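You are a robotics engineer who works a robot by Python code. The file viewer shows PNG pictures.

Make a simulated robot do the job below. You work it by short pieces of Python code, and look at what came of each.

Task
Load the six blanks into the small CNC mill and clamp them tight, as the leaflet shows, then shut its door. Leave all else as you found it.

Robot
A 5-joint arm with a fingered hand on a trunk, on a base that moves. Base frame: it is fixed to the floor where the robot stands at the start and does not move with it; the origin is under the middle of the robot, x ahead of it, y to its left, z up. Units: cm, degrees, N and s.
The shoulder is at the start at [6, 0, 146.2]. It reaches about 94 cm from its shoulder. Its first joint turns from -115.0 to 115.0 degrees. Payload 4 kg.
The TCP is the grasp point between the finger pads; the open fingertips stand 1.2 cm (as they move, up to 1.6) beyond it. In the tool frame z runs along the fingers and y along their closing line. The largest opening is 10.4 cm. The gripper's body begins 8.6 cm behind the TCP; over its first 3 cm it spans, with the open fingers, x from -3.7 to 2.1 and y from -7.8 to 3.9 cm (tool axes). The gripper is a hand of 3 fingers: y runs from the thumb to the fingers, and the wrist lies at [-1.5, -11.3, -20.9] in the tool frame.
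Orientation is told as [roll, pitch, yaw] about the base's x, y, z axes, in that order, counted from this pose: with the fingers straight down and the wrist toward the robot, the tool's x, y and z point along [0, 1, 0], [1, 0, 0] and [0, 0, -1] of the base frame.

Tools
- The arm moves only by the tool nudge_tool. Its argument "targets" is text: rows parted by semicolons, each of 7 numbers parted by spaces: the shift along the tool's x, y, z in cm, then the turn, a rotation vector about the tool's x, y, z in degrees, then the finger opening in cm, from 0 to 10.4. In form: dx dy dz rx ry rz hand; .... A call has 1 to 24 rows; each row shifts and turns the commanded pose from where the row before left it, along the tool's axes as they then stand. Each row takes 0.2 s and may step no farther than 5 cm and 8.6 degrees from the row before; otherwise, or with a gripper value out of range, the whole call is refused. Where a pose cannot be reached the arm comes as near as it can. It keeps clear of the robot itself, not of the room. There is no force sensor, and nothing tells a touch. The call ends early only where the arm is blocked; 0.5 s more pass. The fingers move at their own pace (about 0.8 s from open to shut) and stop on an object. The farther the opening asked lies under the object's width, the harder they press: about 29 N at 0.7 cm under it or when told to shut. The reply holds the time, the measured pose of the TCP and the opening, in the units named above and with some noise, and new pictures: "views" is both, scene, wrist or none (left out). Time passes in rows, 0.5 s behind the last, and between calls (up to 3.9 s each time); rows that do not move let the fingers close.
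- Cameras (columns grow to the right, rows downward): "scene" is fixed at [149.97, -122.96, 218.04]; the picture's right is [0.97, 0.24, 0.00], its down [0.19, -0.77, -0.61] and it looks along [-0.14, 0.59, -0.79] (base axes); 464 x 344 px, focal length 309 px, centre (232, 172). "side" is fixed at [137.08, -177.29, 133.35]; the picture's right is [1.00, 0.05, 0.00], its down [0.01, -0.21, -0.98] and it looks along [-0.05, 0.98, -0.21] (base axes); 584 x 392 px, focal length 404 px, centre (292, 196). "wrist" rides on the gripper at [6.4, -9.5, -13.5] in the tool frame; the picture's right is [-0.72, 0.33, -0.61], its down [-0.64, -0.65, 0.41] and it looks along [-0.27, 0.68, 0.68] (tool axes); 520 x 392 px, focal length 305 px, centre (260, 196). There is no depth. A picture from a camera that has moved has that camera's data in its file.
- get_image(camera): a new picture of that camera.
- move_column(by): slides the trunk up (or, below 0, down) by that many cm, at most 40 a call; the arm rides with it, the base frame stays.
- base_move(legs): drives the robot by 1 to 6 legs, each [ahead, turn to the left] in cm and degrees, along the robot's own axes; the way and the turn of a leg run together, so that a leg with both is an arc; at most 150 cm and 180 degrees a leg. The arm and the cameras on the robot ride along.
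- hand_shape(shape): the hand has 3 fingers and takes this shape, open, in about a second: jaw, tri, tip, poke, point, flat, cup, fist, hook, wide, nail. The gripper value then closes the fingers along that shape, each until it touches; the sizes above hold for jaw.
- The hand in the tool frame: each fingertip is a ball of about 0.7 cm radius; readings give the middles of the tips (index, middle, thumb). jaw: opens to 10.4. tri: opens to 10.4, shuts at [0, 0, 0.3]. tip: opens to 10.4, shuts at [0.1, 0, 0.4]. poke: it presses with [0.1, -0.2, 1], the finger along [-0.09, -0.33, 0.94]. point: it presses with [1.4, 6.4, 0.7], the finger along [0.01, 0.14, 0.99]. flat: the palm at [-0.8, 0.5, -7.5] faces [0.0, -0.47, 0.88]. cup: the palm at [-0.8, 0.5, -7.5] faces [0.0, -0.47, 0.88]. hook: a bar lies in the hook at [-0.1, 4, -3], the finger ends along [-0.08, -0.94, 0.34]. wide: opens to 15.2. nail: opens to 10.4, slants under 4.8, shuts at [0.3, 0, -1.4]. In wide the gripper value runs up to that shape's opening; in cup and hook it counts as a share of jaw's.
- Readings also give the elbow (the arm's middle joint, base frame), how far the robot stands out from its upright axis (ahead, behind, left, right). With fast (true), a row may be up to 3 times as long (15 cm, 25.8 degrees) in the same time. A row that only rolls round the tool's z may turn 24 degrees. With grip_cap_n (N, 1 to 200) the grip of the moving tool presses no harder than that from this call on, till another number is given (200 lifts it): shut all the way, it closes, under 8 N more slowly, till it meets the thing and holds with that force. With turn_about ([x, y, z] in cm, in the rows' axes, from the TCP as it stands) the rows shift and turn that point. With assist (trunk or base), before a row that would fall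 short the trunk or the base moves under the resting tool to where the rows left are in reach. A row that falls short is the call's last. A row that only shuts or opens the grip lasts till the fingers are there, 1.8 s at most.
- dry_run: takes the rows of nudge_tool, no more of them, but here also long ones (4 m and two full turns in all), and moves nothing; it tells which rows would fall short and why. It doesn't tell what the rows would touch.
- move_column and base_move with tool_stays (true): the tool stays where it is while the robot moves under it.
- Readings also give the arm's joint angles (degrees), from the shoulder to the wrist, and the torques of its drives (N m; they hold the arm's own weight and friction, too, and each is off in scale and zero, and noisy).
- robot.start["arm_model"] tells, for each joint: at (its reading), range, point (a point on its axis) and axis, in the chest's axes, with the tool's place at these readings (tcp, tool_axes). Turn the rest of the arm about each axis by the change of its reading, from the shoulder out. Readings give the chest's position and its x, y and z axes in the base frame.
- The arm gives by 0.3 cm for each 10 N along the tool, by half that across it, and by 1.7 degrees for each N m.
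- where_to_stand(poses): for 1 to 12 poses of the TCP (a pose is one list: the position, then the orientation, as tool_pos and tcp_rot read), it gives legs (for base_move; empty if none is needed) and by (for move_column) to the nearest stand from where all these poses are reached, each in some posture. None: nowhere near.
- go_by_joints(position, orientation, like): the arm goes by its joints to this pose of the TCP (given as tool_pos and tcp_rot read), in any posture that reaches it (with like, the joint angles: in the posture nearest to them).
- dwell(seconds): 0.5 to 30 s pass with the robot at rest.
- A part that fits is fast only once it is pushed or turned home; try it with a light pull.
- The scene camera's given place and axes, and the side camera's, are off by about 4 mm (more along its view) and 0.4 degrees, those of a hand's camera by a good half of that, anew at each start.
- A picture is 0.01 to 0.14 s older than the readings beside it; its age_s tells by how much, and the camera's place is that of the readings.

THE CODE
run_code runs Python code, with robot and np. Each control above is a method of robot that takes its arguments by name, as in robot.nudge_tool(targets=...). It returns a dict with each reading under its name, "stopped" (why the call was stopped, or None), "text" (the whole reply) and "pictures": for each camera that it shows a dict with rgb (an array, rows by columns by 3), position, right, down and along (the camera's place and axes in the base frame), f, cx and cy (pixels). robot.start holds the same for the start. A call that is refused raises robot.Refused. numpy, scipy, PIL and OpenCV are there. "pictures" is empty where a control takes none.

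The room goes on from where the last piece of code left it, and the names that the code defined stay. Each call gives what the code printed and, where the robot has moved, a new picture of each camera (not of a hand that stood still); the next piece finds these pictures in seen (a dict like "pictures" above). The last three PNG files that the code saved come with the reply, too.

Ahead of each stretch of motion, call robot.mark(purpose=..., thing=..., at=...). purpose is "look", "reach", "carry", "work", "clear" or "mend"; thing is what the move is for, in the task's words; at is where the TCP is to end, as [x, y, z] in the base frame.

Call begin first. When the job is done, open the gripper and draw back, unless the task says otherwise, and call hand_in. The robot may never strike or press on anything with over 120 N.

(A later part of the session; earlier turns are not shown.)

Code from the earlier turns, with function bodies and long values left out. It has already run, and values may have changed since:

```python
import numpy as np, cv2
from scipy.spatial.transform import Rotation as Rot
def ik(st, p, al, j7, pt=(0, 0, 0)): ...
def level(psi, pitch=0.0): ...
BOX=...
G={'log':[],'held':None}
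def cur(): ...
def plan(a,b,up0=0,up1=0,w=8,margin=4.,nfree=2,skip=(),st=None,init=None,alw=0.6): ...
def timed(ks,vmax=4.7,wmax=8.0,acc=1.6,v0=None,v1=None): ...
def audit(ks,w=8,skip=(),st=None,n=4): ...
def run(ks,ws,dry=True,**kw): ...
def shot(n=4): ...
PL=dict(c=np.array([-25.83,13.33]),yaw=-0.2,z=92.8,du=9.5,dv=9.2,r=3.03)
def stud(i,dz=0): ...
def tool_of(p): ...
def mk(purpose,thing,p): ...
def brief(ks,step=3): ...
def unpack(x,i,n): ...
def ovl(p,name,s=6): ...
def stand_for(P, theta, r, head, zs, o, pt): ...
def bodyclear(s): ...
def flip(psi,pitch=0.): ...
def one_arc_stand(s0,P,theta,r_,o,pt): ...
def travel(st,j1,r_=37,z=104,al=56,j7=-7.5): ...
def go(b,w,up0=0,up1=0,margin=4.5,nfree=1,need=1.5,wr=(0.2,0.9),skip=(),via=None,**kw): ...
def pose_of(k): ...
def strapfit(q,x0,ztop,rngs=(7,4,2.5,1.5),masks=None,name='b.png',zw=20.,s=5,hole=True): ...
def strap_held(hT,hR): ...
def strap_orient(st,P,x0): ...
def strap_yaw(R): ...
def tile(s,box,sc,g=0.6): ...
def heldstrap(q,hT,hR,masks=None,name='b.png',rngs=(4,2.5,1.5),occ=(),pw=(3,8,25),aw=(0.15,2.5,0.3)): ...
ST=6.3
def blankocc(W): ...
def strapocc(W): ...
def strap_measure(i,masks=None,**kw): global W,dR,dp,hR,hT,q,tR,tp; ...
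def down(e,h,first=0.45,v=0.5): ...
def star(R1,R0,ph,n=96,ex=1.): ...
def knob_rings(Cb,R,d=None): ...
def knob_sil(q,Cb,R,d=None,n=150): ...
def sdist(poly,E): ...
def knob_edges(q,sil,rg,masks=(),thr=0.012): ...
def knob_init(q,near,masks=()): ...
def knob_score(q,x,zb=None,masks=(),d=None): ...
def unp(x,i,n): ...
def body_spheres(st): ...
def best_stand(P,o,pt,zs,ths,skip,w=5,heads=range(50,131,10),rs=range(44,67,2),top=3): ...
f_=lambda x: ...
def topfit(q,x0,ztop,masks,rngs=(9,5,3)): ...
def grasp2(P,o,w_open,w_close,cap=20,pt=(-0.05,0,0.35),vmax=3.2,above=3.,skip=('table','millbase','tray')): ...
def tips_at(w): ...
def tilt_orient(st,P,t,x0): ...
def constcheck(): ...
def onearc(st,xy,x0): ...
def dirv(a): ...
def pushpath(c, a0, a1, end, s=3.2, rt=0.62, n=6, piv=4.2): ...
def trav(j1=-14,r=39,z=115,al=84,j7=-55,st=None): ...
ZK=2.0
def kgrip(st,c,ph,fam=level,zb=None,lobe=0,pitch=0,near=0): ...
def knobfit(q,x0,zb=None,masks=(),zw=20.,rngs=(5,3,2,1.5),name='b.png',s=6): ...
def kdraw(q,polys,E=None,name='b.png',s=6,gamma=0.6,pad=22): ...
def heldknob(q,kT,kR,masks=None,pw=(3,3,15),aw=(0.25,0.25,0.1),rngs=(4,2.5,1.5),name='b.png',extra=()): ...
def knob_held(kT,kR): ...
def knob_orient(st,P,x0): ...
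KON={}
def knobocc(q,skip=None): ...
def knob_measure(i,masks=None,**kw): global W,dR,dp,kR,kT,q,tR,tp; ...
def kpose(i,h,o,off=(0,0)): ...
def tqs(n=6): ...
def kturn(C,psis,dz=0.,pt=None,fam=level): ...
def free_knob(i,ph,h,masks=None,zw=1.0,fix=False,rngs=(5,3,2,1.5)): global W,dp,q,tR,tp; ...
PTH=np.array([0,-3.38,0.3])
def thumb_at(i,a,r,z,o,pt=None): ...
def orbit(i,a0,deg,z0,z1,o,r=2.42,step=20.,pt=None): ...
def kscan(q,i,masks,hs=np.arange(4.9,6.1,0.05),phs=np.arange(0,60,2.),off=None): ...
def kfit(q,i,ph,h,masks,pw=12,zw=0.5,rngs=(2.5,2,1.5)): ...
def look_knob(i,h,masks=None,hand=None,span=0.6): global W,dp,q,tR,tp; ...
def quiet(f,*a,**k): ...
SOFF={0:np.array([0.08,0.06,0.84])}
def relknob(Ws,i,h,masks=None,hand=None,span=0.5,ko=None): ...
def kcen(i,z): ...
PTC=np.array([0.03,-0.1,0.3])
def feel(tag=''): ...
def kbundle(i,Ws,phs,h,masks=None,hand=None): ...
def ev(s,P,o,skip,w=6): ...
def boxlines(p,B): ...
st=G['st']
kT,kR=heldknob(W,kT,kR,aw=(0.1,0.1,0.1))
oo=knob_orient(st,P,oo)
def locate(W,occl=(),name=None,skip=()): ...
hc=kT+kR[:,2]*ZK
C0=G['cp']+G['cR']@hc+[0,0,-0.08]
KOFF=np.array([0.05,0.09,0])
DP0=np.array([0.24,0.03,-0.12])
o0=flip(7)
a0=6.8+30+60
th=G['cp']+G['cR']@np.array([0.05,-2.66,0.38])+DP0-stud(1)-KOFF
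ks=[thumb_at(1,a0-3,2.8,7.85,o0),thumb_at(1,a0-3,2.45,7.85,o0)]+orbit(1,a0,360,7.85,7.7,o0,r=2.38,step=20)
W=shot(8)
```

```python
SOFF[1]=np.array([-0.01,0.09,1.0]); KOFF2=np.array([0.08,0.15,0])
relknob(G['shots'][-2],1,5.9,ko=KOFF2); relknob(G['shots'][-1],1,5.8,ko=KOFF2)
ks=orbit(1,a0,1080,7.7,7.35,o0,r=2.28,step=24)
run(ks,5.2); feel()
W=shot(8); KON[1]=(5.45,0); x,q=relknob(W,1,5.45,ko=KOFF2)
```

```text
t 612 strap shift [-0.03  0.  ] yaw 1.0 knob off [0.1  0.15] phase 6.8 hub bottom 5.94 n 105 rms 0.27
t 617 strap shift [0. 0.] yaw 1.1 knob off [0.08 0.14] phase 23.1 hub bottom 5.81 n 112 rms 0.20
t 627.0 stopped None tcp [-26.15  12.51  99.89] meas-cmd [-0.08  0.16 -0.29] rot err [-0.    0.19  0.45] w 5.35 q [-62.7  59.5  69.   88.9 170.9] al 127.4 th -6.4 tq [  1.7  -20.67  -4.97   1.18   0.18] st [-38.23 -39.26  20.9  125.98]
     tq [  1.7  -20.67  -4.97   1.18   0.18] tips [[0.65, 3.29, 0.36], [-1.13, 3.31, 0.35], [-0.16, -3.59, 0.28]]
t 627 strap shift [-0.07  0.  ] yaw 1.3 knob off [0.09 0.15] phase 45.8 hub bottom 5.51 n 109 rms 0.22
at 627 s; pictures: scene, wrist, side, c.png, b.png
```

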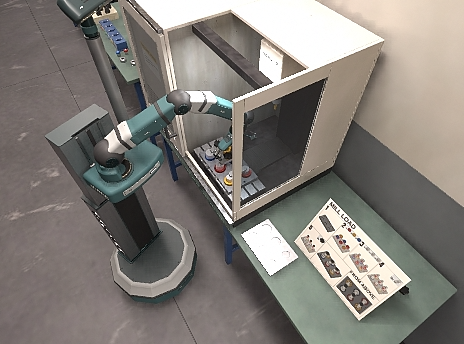

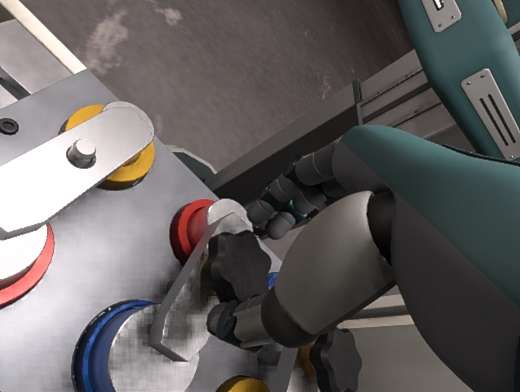

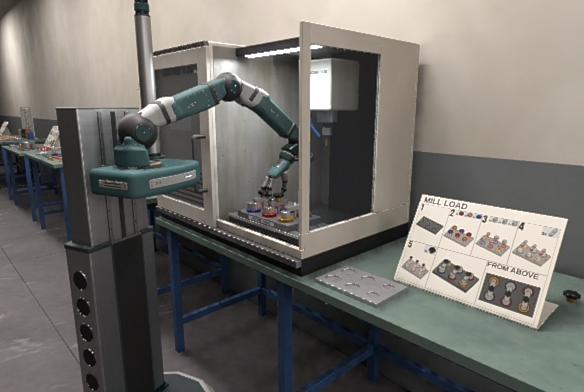

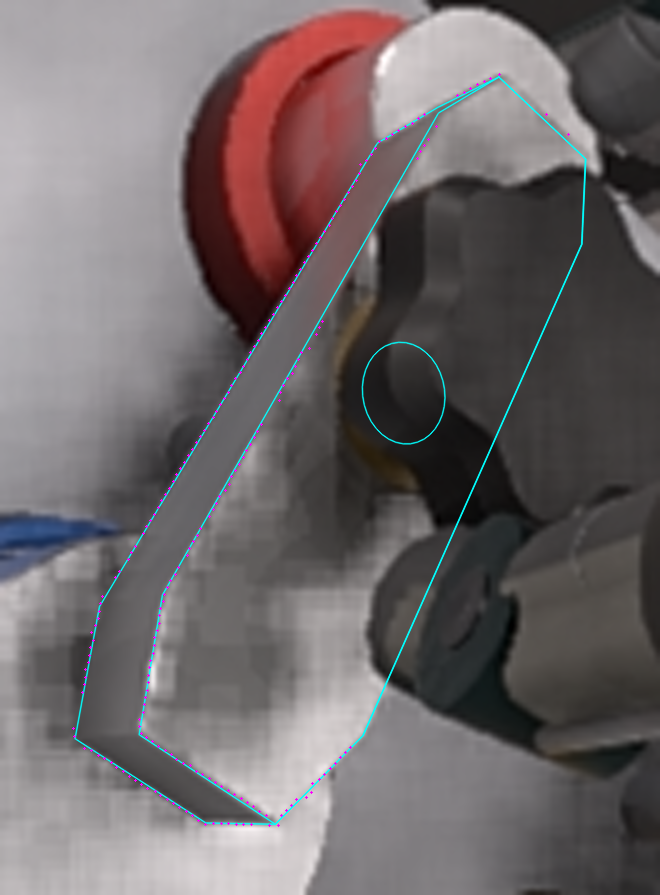

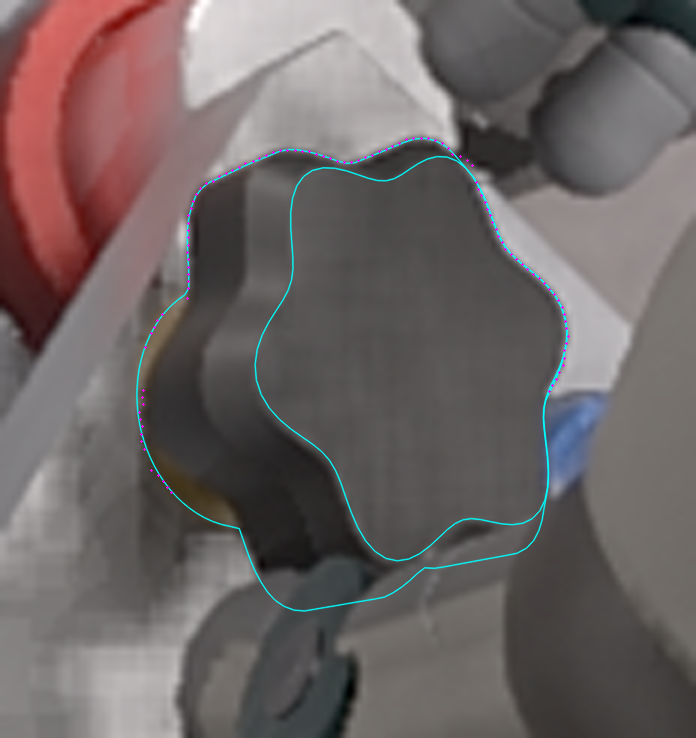

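```python
def load():
    ft=np.array(G['r']['fingertips'][2])-PTH; tq=np.array(G['r']['joint torques'])[[0,1,3,5,6]]
    return ft,tq
def spin_down(i,a,o,z,nmax=6,step=90,r=2.28):
    for j in range(nmax):
        quiet(run,orbit(i,a,step,z,z-0.02,o,r=r,step=22.5),5.2); a-=step; z-=0.02
        ft,tq=load(); print('a',round(a%360),'thumb',ft.round(2),'tq',tq)
        if np.linalg.norm(ft[:2])>0.62 or abs(tq[0]-0.6)>7: break
    return a,z
run(orbit(1,a0,360,7.4,7.3,o0,r=2.28,step=24),5.2); print(load())
W=shot(8); KON[1]=(5.4,0); x,q=relknob(W,1,5.4,ko=KOFF2)
if np.linalg.norm(load()[0][:2])<0.5: a,z=spin_down(1,a0,o0,7.3,nmax=4)
```

```text
t 630.6 stopped None tcp [-26.19  12.55 100.07] meas-cmd [-0.12  0.2  -0.06] rot err [-0.    0.09  0.36] w 5.44 q [-62.8  59.2  69.3  88.9 171. ] al 127.4 th -6.3 tq [  2.47 -19.34  -4.89   1.33   0.16] st [-38.24 -39.25  20.9  125.99]
(array([-0.08, -0.3 ,  0.01]), array([  2.47, -19.34,  -4.89,   1.33,   0.16]))
t 631 strap shift [-0.1  -0.04] yaw 1.5 knob off [0.09 0.15] phase 49.9 hub bottom 5.43 n 120 rms 0.18
a 7 thumb [0.47 0.51 0.01] tq [ -0.14 -20.41  -5.18   0.83  -0.13]
at 632 s; pictures: scene, wrist, side, c.png, b.png
```

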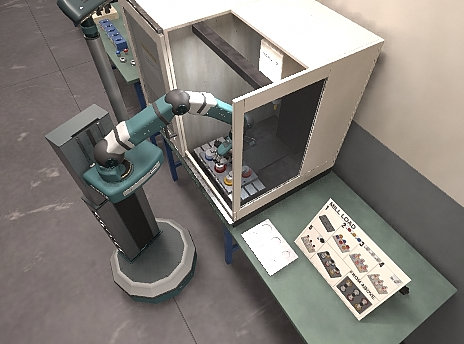

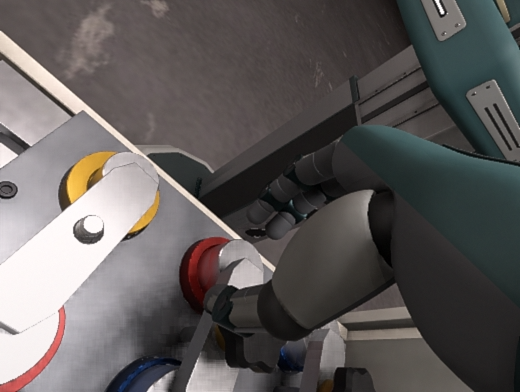

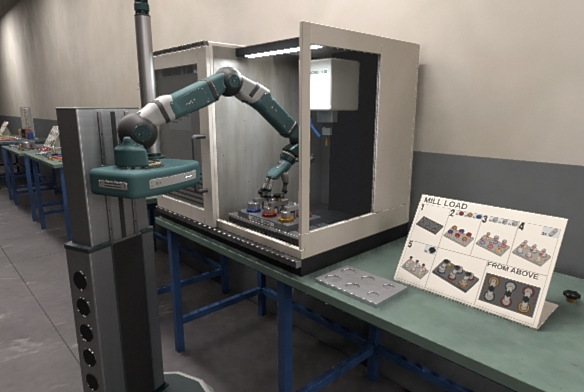

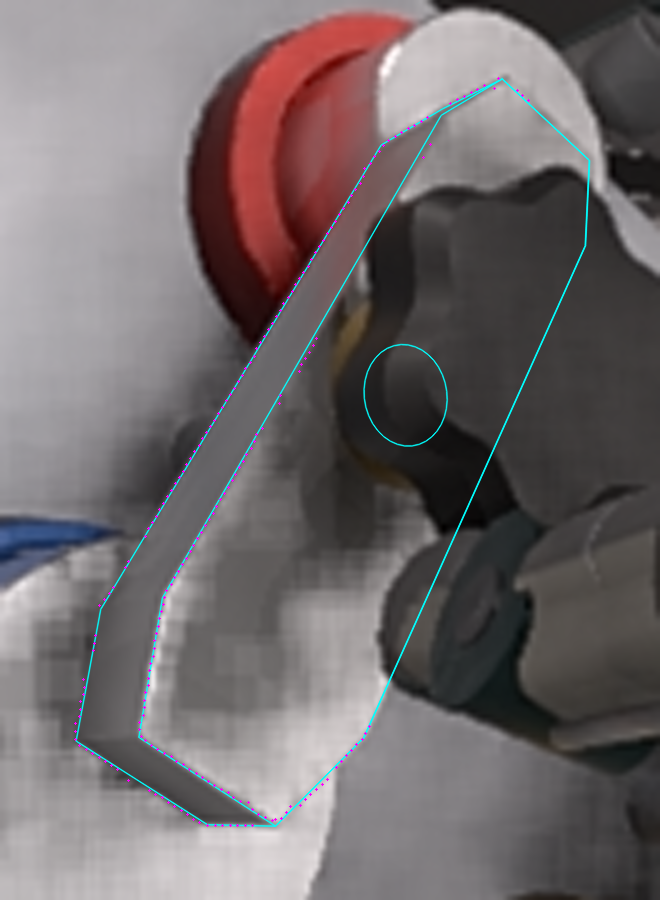

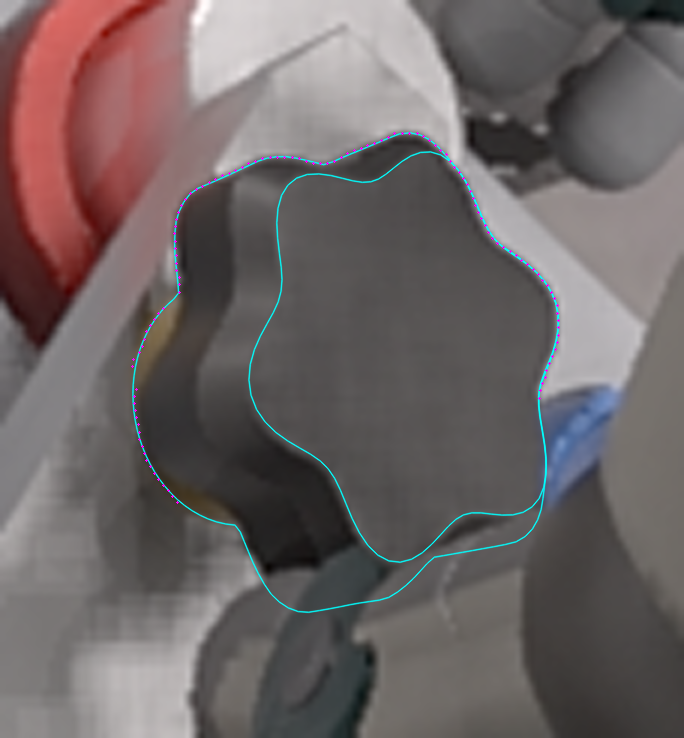

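```python
TQ0=np.array([0.7,-21.3,-5.6,0.85,0.])
def force():
    tq=np.array(G['r']['joint torques'])[[0,1,3,5,6]]-TQ0; return np.array([tq[0]/0.52,tq[3]/0.21])
def spin_down(i,a,o,z,steps,r=2.28,lim=10):
    for s_ in steps:
        quiet(run,orbit(i,a,s_,z,z-s_/360*0.1,o,r=r,step=22.5),5.2); a-=s_; z-=s_/360*0.1
        ft,tq=load(); F=force(); print('a',round(a%360),'thumb',ft.round(2),'tq',tq,'F',F.round(1))
        if np.linalg.norm(F)>lim or np.linalg.norm(ft[:2])>1.1: break
    return a,z
a,z=spin_down(1,a,o0,z,[180,90])
W=shot(8); KON[1]=(5.3,0); x,q=relknob(W,1,5.3,ko=KOFF2)
```

```text
a 187 thumb [-0.31 -0.72  0.01] tq [  1.01 -20.92  -5.08   0.74   0.06] F [ 0.6 -0.5]
a 97 thumb [ 0.28 -0.16 -0.02] tq [  1.04 -20.62  -4.99   1.12   0.08] F [0.7 1.3]
t 635 strap shift [-0.01 -0.  ] yaw 1.0 knob off [0.09 0.15] phase 55.9 hub bottom 5.35 n 116 rms 0.22
at 635 s; pictures: scene, wrist, side, c.png, b.png
```

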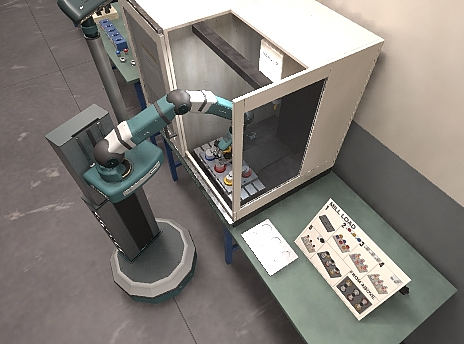

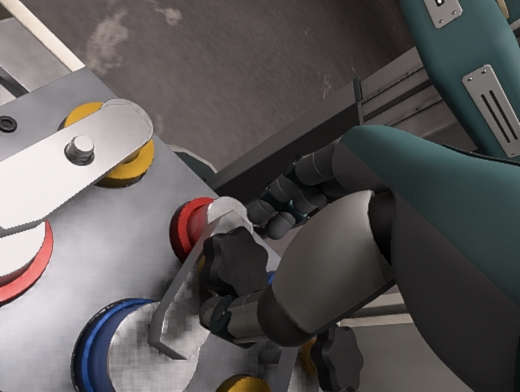

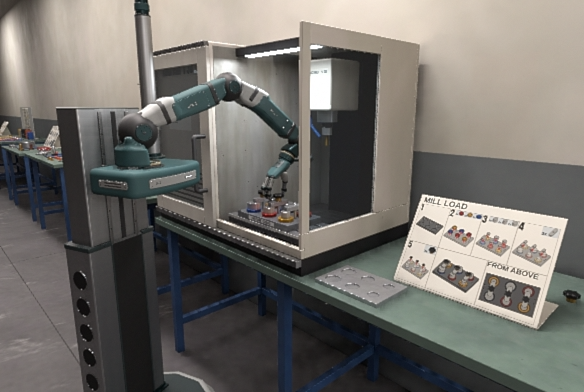

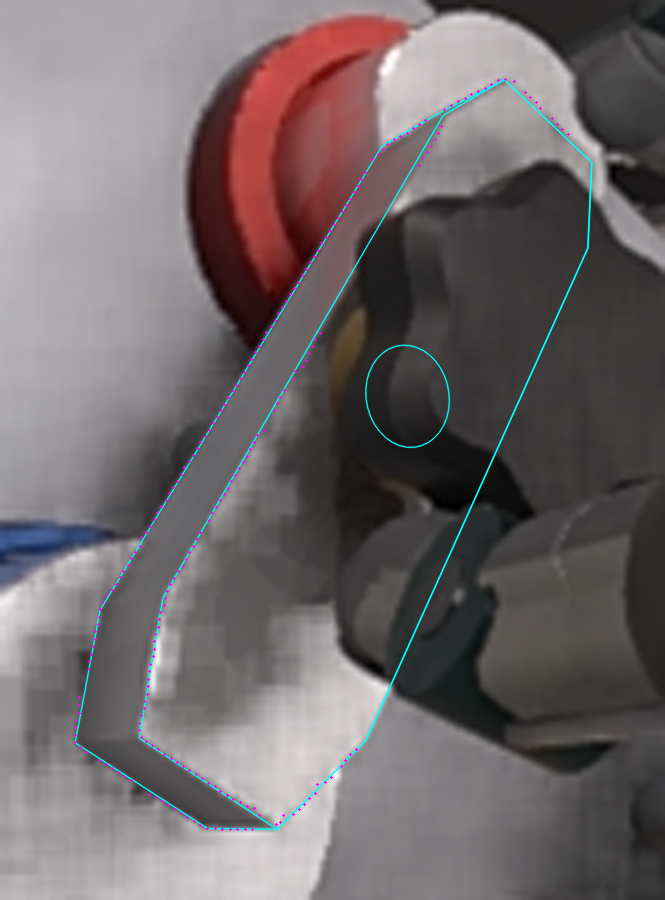

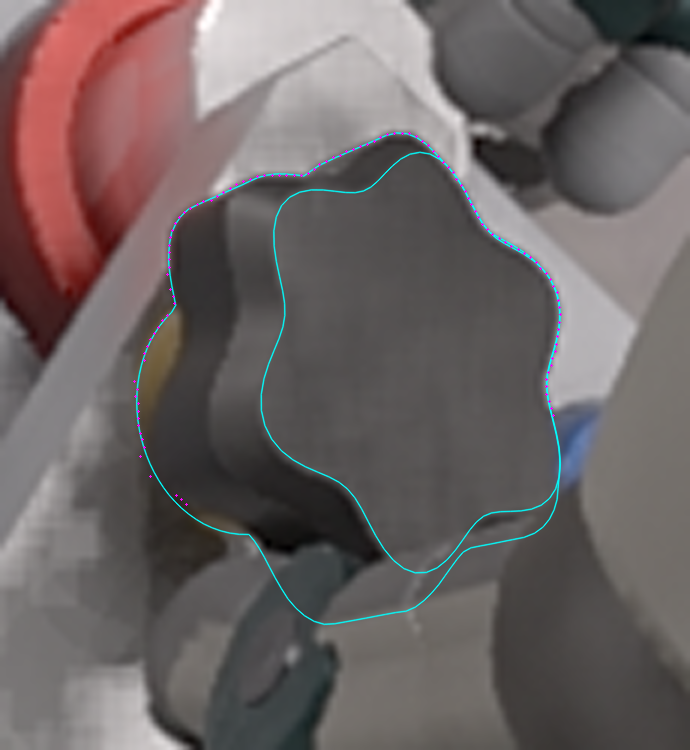

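```python
a,z=spin_down(1,a,o0,z,[90,90,90,90],lim=7)
W=shot(8); KON[1]=(5.25,0); x,q=relknob(W,1,5.25,ko=KOFF2,span=0.35)
```

```text
a 7 thumb [ 0.28 -0.11  0.11] tq [ -0.86 -19.38  -4.1    1.93  -0.08] F [-3.   5.1]
a 277 thumb [-0.62  0.81 -0.13] tq [  0.74 -20.88  -6.69   0.16   0.  ] F [ 0.1 -3.3]
a 187 thumb [-0.03  0.13 -0.01] tq [  2.1  -20.02  -5.22   1.05   0.18] F [2.7 1. ]
a 97 thumb [ 0.46 -0.32 -0.02] tq [  1.19 -21.31  -5.39   0.96   0.1 ] F [0.9 0.5]
t 641 strap shift [-0.08 -0.06] yaw 1.3 knob off [0.09 0.14] phase 28.1 hub bottom 5.36 n 103 rms 0.25
at 641 s; pictures: scene, wrist, side, c.png, b.png
```

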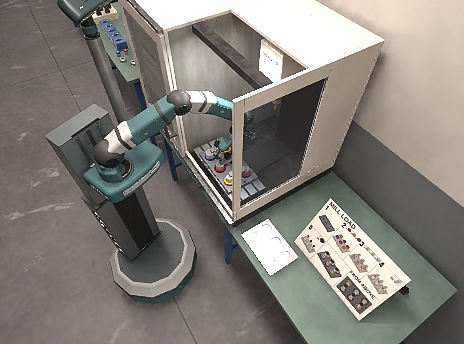

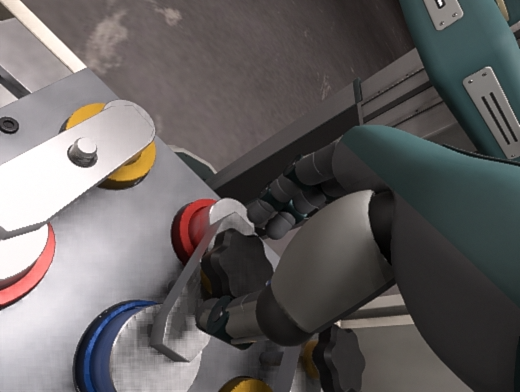

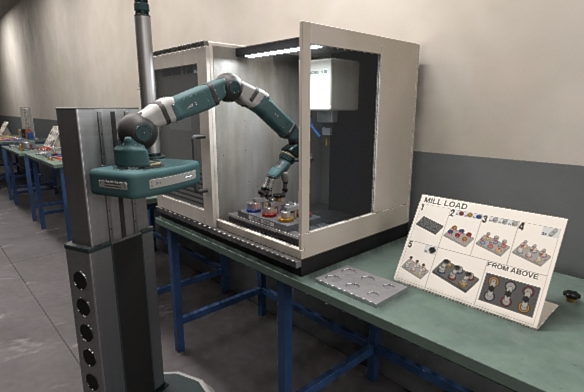

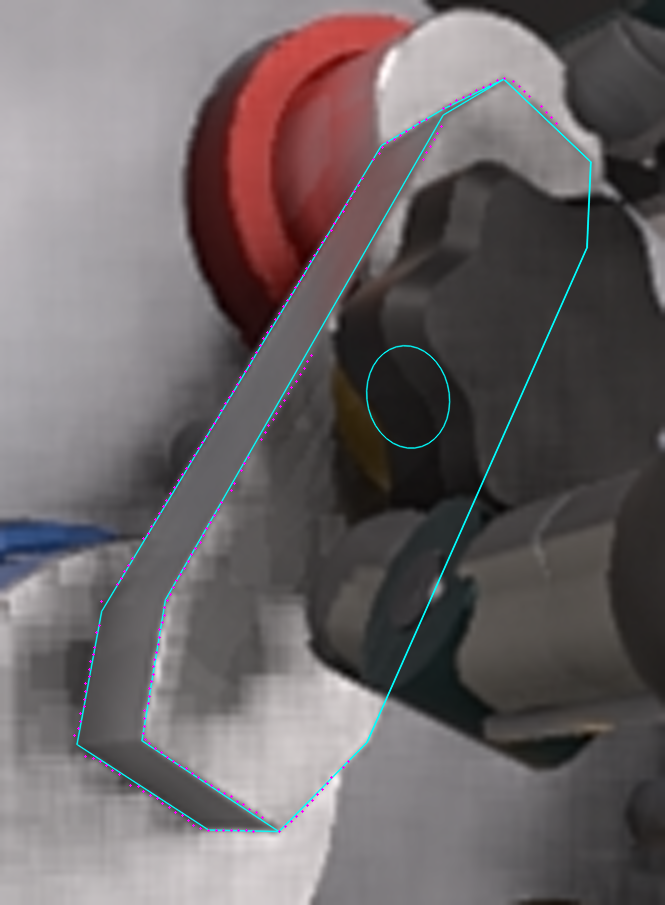

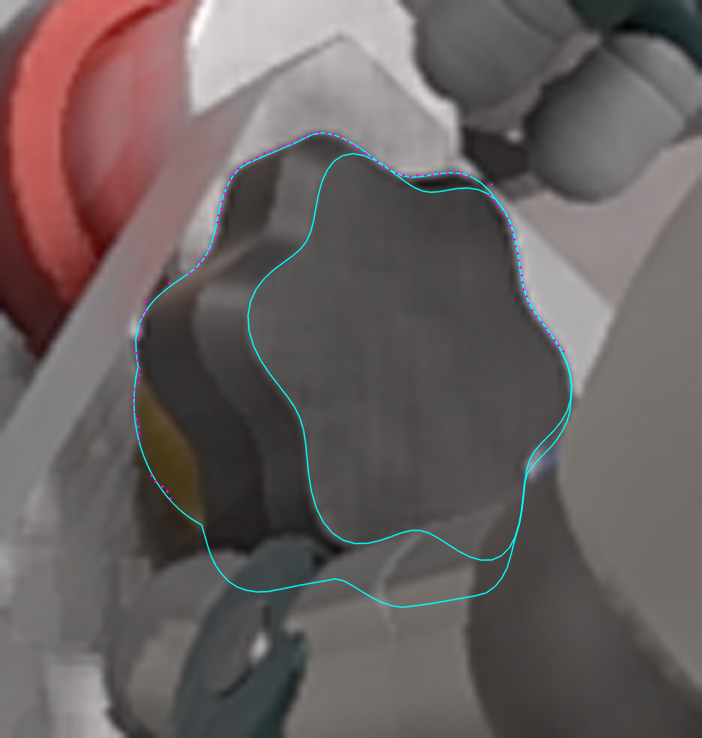

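```python
KON[1]=(5.25,x[2]); BOX['kn2']=(stud(1)[0]-2.1,stud(1)[0]+2.1,stud(1)[1]-2.1,stud(1)[1]+2.1,97.5,100.45)
psi,kp=kgrip(st,stud(1),x[2]-4,zb=PL['z']+5.15,near=30); print(psi,kp['az']-90,kp['q'])
on=level(psi); DPN=np.array([0.2,0.03,0.0])
kh=ik(st,stud(1,7.15+3.2)-DPN,*on,PTC)
p0,al,j7=cur(); a1=(p0+[0,0.6,0.3],al,j7); a2=(p0+[0,0.7,3.0],al,j7)
path=plan(a2,(kh['p'],*on),up0=1,up1=1,w=5.6,margin=2.5,nfree=2); ks=timed(path,v0=2.0,wmax=8.4); m=audit(ks,5.6); brief(ks,2)
```

```text
30.498680359132237 -6.392295219460053 [-62.71  34.76 127.01 -26.07 -39.46]
rows 30 ok True lim 4.5 Dmax 61.5 self 11.6 [('kn2', (1.5, 29, 35)), ('stud2', (4.2, 29, 35)), ('s2', (4.3, 29, 35)), ('kn1', (4.9, 29, 37))]
[[-26, 13, 103, 126, -62], [-26, 13, 104, 120, -61], [-26, 13, 105, 114, -60], [-26, 13, 105, 108, -59], [-26, 13, 106, 102, -58], [-26, 13, 106, 95, -57], [-26, 13, 106, 89, -57], [-26, 13, 106, 83, -57], [-26, 13, 105, 77, -57], [-26, 13, 105, 72, -58], [-26, 13, 104, 66, -59], [-26, 13, 104, 60, -60], [-26, 13, 104, 55, -61], [-26, 13, 103, 49, -62], [-26, 13, 103, 46, -63]]
at 641 s; pictures: none, as the robot has not moved
```

```python
kd=[ik(st,stud(1,7.15+z_)-DPN,*on,PTC) for z_ in (1.9,0.7,0.)]
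ks=[ik(st,*a1),ik(st,p0+[0,0.7,1.6],al,j7),ik(st,*a2)]+timed(path,v0=2.0,v1=1.5,wmax=8.4)+kd
mk('reach','star knob',kd[-1]['p']); run(ks,5.6)
KOFF=np.array([-0.03,-0.05,0])
W=shot(8); x,q=relknob(W,1,5.2,span=0.3); tp,tR=tool_of(q); dp=tp-W['cp']; print(dp)
```

```text
t 649.4 stopped None tcp [-26.14  13.56  99.64] meas-cmd [-0.13  0.14 -0.2 ] rot err [-0.02  0.05  0.04] w 5.51 q [-62.9  35.3 126.7 -26.3 -39.4] al 45.7 th -6.2 tq [  1.   -15.3   -4.62  -0.94   0.  ] st [-38.25 -39.26  20.9  125.99]
t 649 strap shift [0.03 0.01] yaw 0.7 knob off [-0.07 -0.04] phase 28.2 hub bottom 5.18 n 96 rms 0.29
[-0.14  0.16 -0.36]
at 649 s; pictures: scene, wrist, side, c.png, b.png
```

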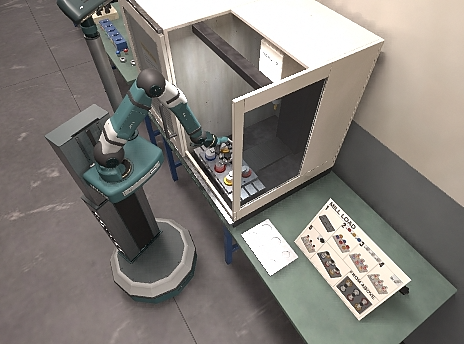

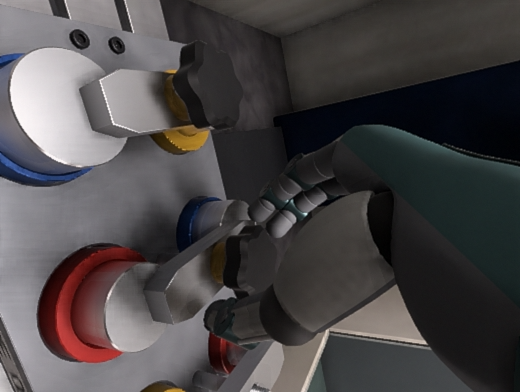

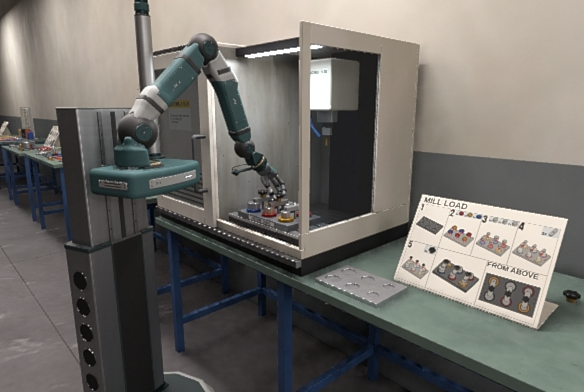

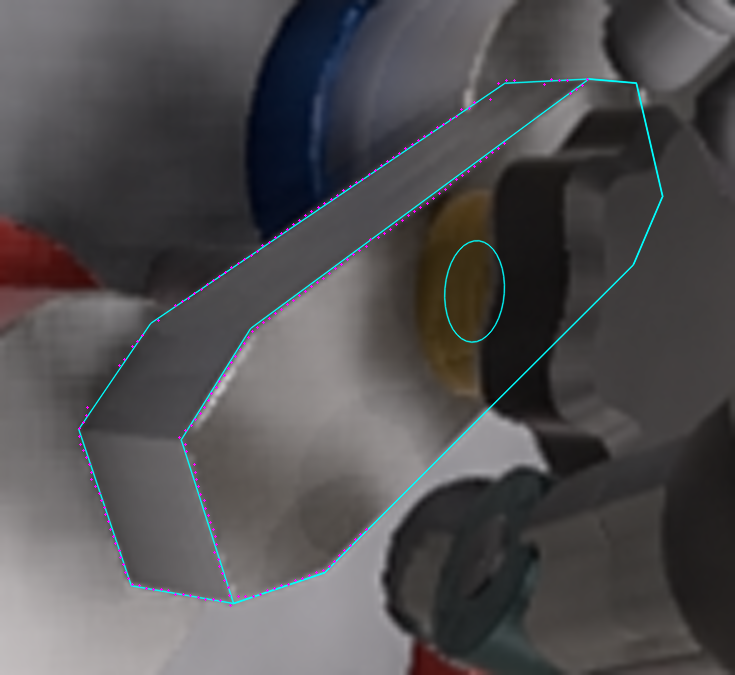

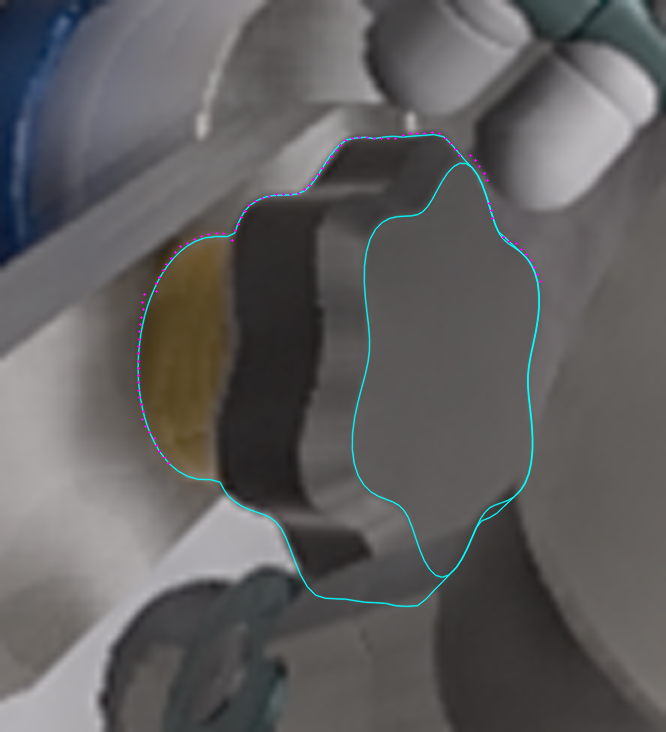

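```python
C0=stud(1,5.18+ZK)+[x[0],x[1],0]-dp*[1,1,0.85]
mk('work','star knob',C0)
k0=ik(st,C0,*on,PTC); run([k0,k0],[5.6,2.2],grip_cap_n=29); feel('closed')
def twist(i,seq):
    global x,q,W
    for ps in seq:
        quiet(run,kturn(C0,ps,pt=PTC),2.2); feel('psi %d'%ps[-1])
        W=shot(6); x,q=relknob(W,i,5.2,span=0.25)
        if G['r']['fingertips'][2][0]>0.5: print('thumb slipped'); break
twist(1,[[26,21,15.5,10],[4.5,-1,-6.5]])
```

```text
t 651.1 stopped None tcp [-25.68  13.38  99.98] meas-cmd [ 0.03  0.11 -0.2 ] rot err [ 0.02 -0.05  0.3 ] w 3.09 q [-62.6  34.7 127.1 -26.1 -39.6] al 45.7 th -6.5 tq [  1.07 -16.36  -3.64  -0.7   -0.01] st [-38.25 -39.25  20.9  125.99]
    closed tq [  1.07 -16.36  -3.64  -0.7   -0.01] tips [[0.56, 2.4, 0.39], [-1.05, 2.33, 0.41], [0.02, -2.44, 0.33]]
    psi 10 tq [  2.19 -18.89  -5.53  -1.17   0.23] tips [[0.67, 2.36, 0.44], [-1.2, 2.35, 0.31], [-0.56, -2.3, 0.2]]
t 652 strap shift [ 0.03 -0.01] yaw 0.6 knob off [-0.08 -0.03] phase 21.3 hub bottom 5.22 n 104 rms 0.31
    psi -6 tq [  0.21 -19.15  -7.33  -1.57   0.51] tips [[0.67, 2.36, 0.44], [-1.11, 2.22, 0.26], [-0.44, -2.44, 0.29]]
t 654 strap shift [ 0.02 -0.04] yaw 0.6 knob off [-0.11 -0.01] phase 3.5 hub bottom 5.29 n 108 rms 0.29
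at 653 s; pictures: scene, wrist, side, c.png, b.png
```

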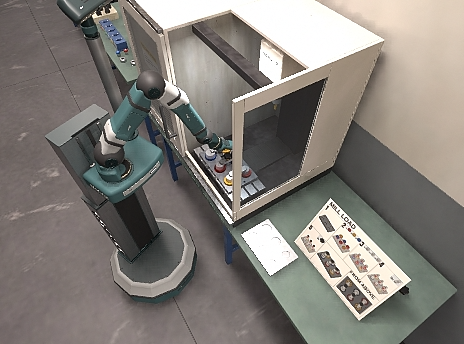

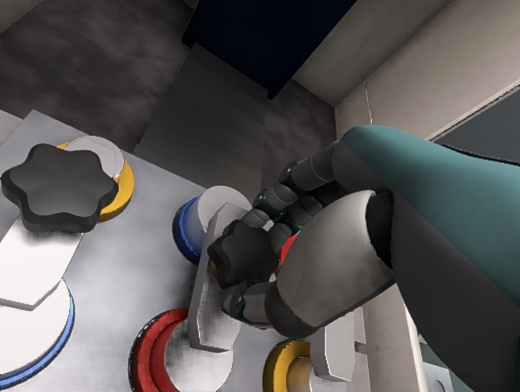

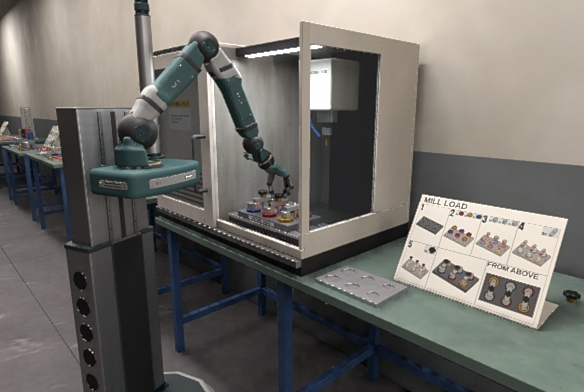

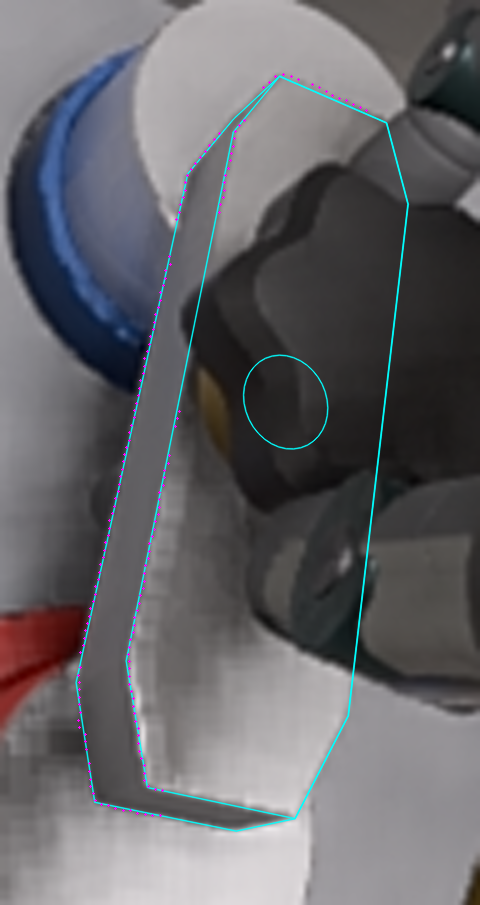

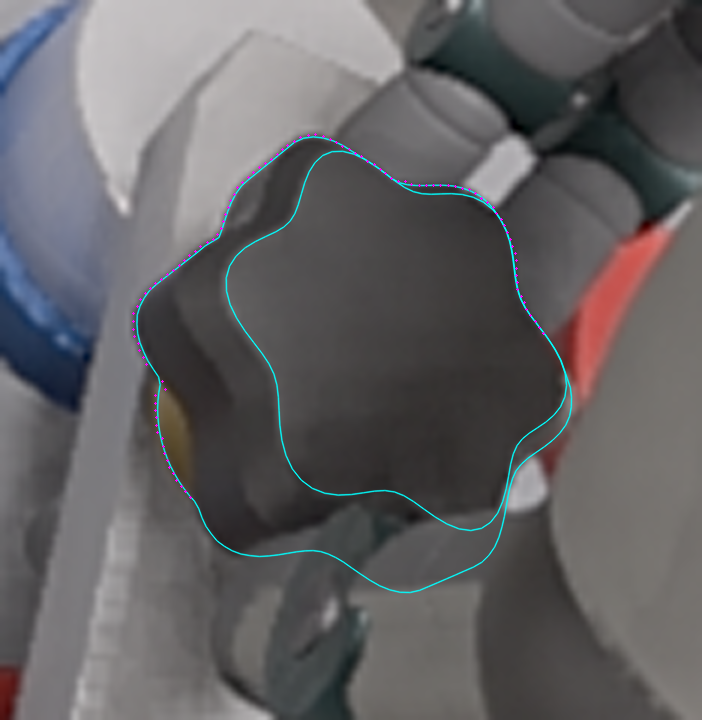

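```python
twist(1,[[-12,-17.5,-22],[-26.5,-31,-35]])
```

```text
psi -22 tq [ -0.21 -17.96  -7.65  -2.03   0.71] tips [[0.73, 2.37, 0.39], [-1.04, 2.07, 0.32], [-0.36, -2.41, 0.22]]
t 655 strap shift [ 0.01 -0.02] yaw -0.1 knob off [-0.1  -0.01] phase 48.3 hub bottom 5.32 n 108 rms 0.26
    psi -35 tq [ -2.23 -18.36  -7.41  -2.66   0.83] tips [[0.7, 2.5, 0.45], [-1.19, 2.12, 0.31], [-0.23, -2.35, 0.26]]
t 656 strap shift [-0.03 -0.01] yaw -1.1 knob off [-0.05 -0.04] phase 36.3 hub bottom 5.38 n 106 rms 0.15
at 656 s; pictures: scene, wrist, side, c.png, b.png
```

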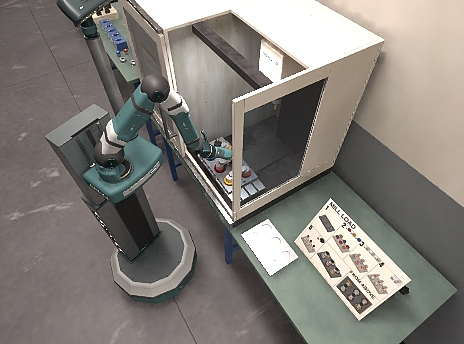

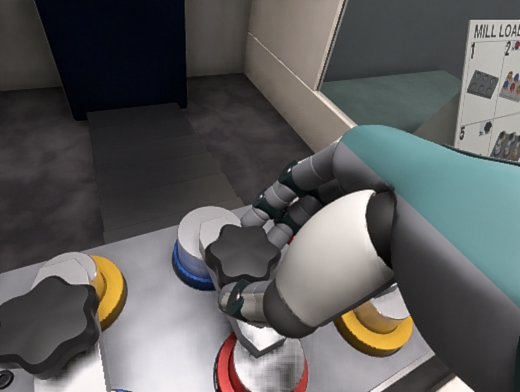

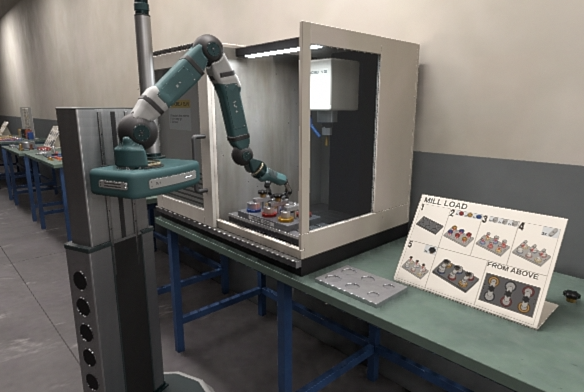

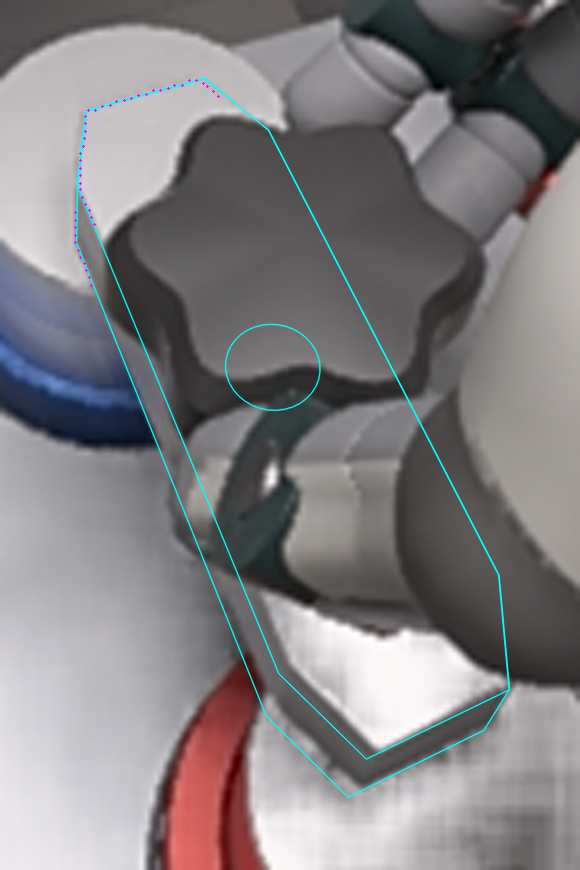

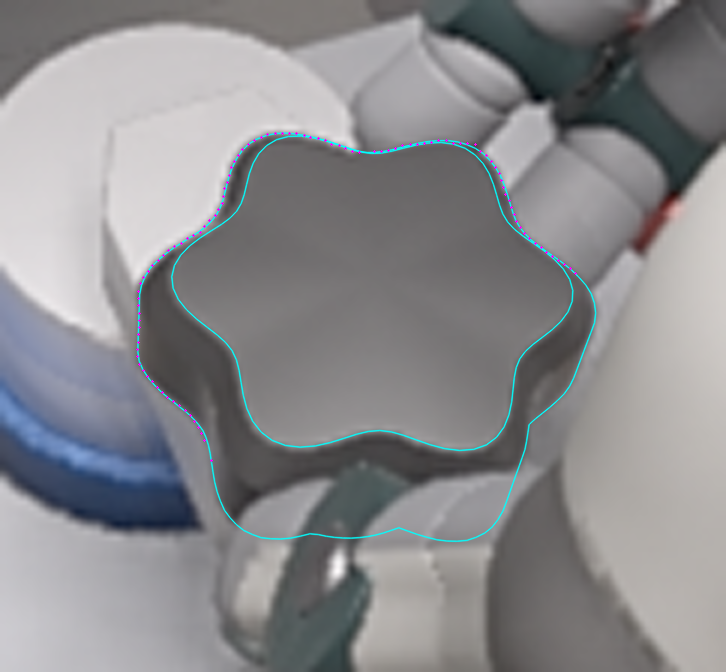

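```python
k0=ik(st,C0,*level(-35),PTC)
back=kturn(C0,[-29.5,-23.5,-17,-10.5,-4,2.5,9,15.5,22,28,33.5],pt=PTC)
run([k0]+back,5.6); feel('open')
W=shot(6); x,q=relknob(W,1,5.2,span=0.25)
run([back[-1]],[2.2]); feel('closed')
twist(1,[[28.5,23,17.5]])
```

```text
Traceback (most recent call last):
  File "code285", line 3, in <module>
    run([k0]+back,5.6); feel('open')
    ~~~^^^^^^^^^^^^^^^
Refused: row 2 steps farther than a row can; nothing moved
at 656 s; pictures: scene, wrist, side
```

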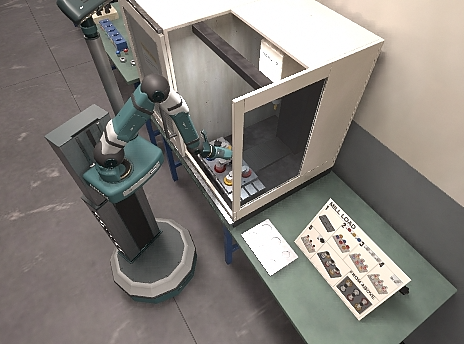

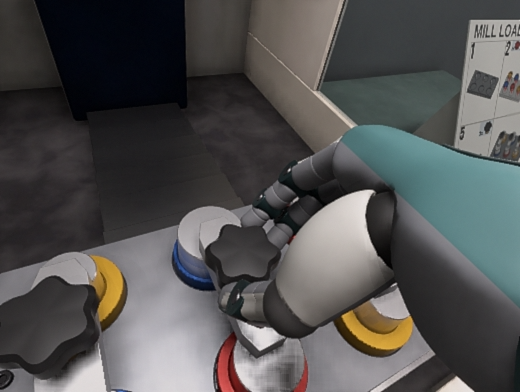

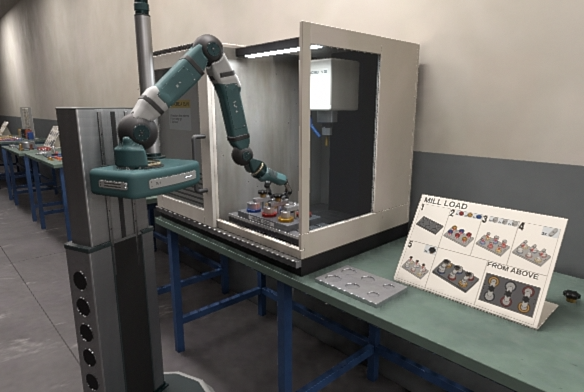

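```python
def psis(p0,p1,lim=8.1):
    P_=np.linspace(p0,p1,200); R_=[ik(G['st'],C0,*level(p_),PTC)['R'] for p_ in P_]
    s=np.r_[0,np.cumsum([np.degrees(Rot.from_matrix(R_[j].T@R_[j+1]).magnitude()) for j in range(199)])]; n=int(np.ceil(s[-1]/lim))
    return list(np.interp(np.linspace(0,s[-1],n+1)[1:],s,P_))
back=kturn(C0,psis(-35,33.5),pt=PTC)
run([k0]+back,5.6); feel('open')
W=shot(6); x,q=relknob(W,1,5.2,span=0.25)
run([back[-1]],[2.2]); feel('closed')
twist(1,[psis(33.5,17.5,7)])
```

```text
t 659.5 stopped None tcp [-25.76  13.09 100.01] meas-cmd [-0.03 -0.16 -0.16] rot err [ 0.04 -0.07  0.1 ] w 5.64 q [-62.8  34.6 128.7 -29.6 -43.8] al 43.7 th -6.3 tq [  0.9  -14.85  -4.53  -0.74   0.06] st [-38.24 -39.26  20.9  126.  ]
    open tq [  0.9  -14.85  -4.53  -0.74   0.06] tips [[0.56, 3.52, 0.42], [-1.09, 3.53, 0.44], [-0.11, -3.62, 0.25]]
t 660 strap shift [0.04 0.03] yaw 0.5 knob off [-0.08 -0.04] phase 37.0 hub bottom 5.20 n 129 rms 0.32
t 660.8 stopped None tcp [-25.73  13.27 100.02] meas-cmd [-0.    0.02 -0.15] rot err [ 0.17 -0.12  0.2 ] w 3.14 q [-62.9  34.7 128.6 -29.7 -43.8] al 43.6 th -6.2 tq [  0.83 -15.1   -2.69  -0.18  -0.01] st [-38.24 -39.25  20.9  126.  ]
    closed tq [  0.83 -15.1   -2.69  -0.18  -0.01] tips [[0.63, 2.54, 0.45], [-1.11, 2.44, 0.37], [-0.05, -2.35, 0.19]]
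    psi 17 tq [ -1.26 -16.22  -4.09  -0.29   0.55] tips [[0.68, 2.17, 0.43], [-1.09, 2.31, 0.33], [-0.78, -2.43, 0.23]]
t 662 strap shift [0.05 0.  ] yaw 0.3 knob off [-0.07 -0.04] phase 36.5 hub bottom 5.21 n 97 rms 0.33
at 662 s; pictures: scene, wrist, side, c.png, b.png
```

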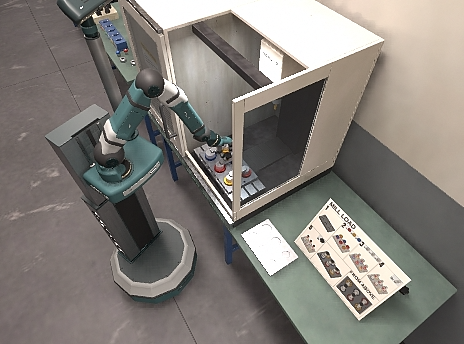

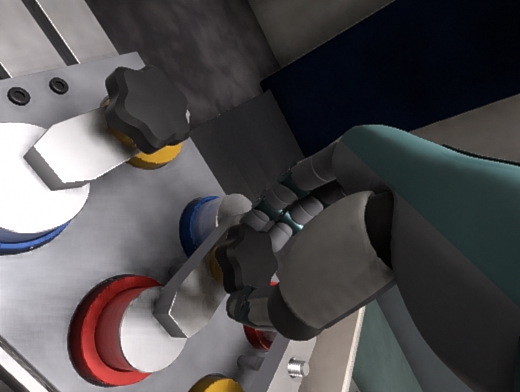

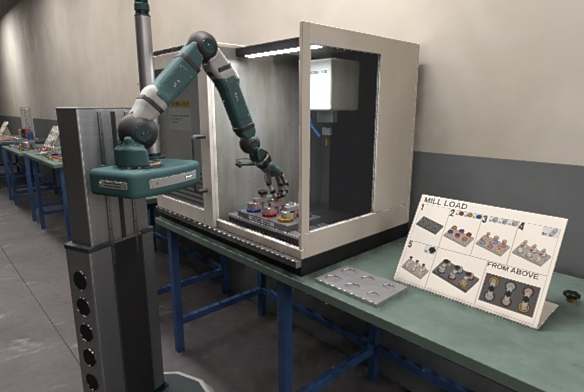

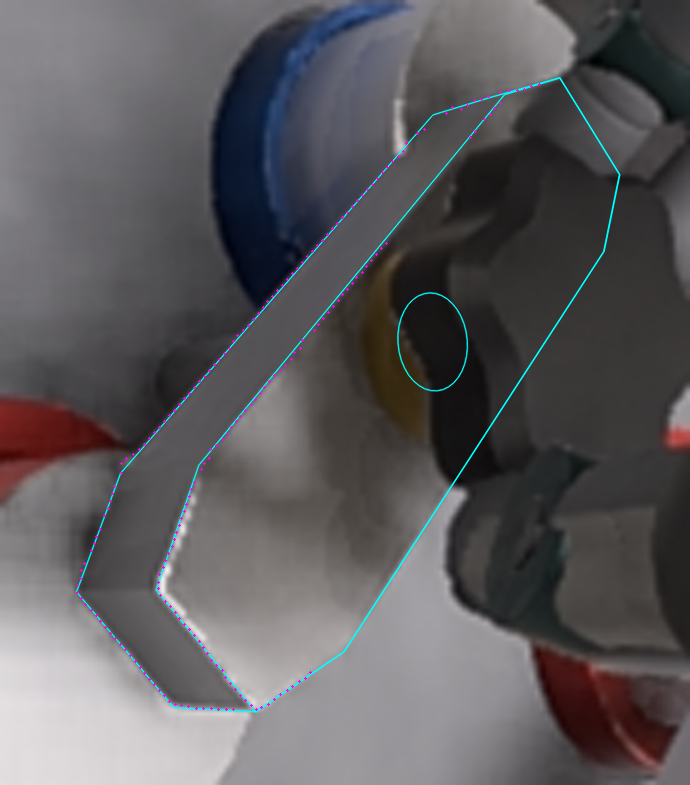

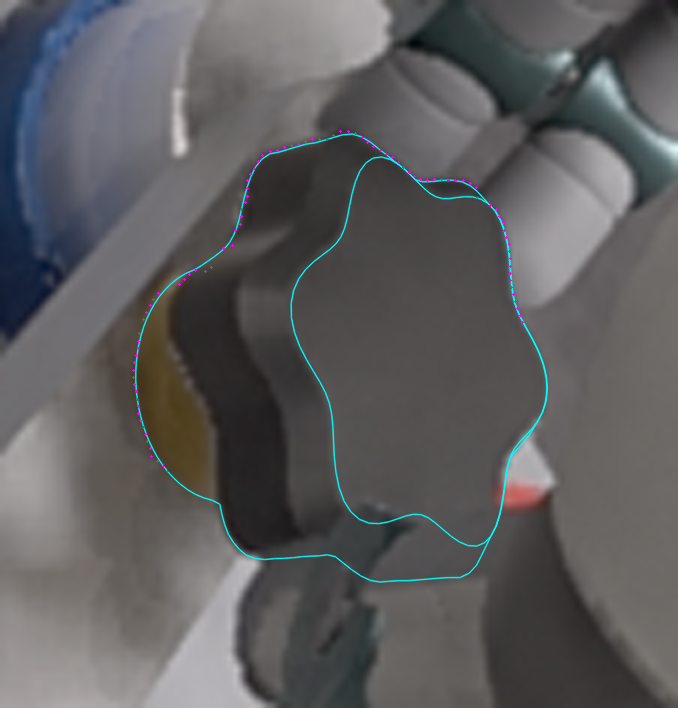

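```python
twist(1,[psis(17.5,4,7),psis(4,-9,7)])
```

```text
psi 4 tq [ -1.66 -16.36  -5.19  -0.71   0.76] tips [[0.87, 2.31, 0.44], [-1.09, 2.31, 0.33], [-0.78, -2.43, 0.23]]
t 663 strap shift [ 0.03 -0.03] yaw 0.1 knob off [-0.09 -0.02] phase 26.1 hub bottom 5.21 n 101 rms 0.29
    psi -9 tq [ -2.67 -16.52  -5.18  -0.71   0.99] tips [[0.87, 2.31, 0.44], [-1.23, 2.28, 0.33], [-0.78, -2.43, 0.23]]
t 664 strap shift [0.04 0.02] yaw -0.2 knob off [-0.08 -0.03] phase 15.7 hub bottom 5.24 n 99 rms 0.40
at 664 s; pictures: scene, wrist, side, c.png, b.png
```

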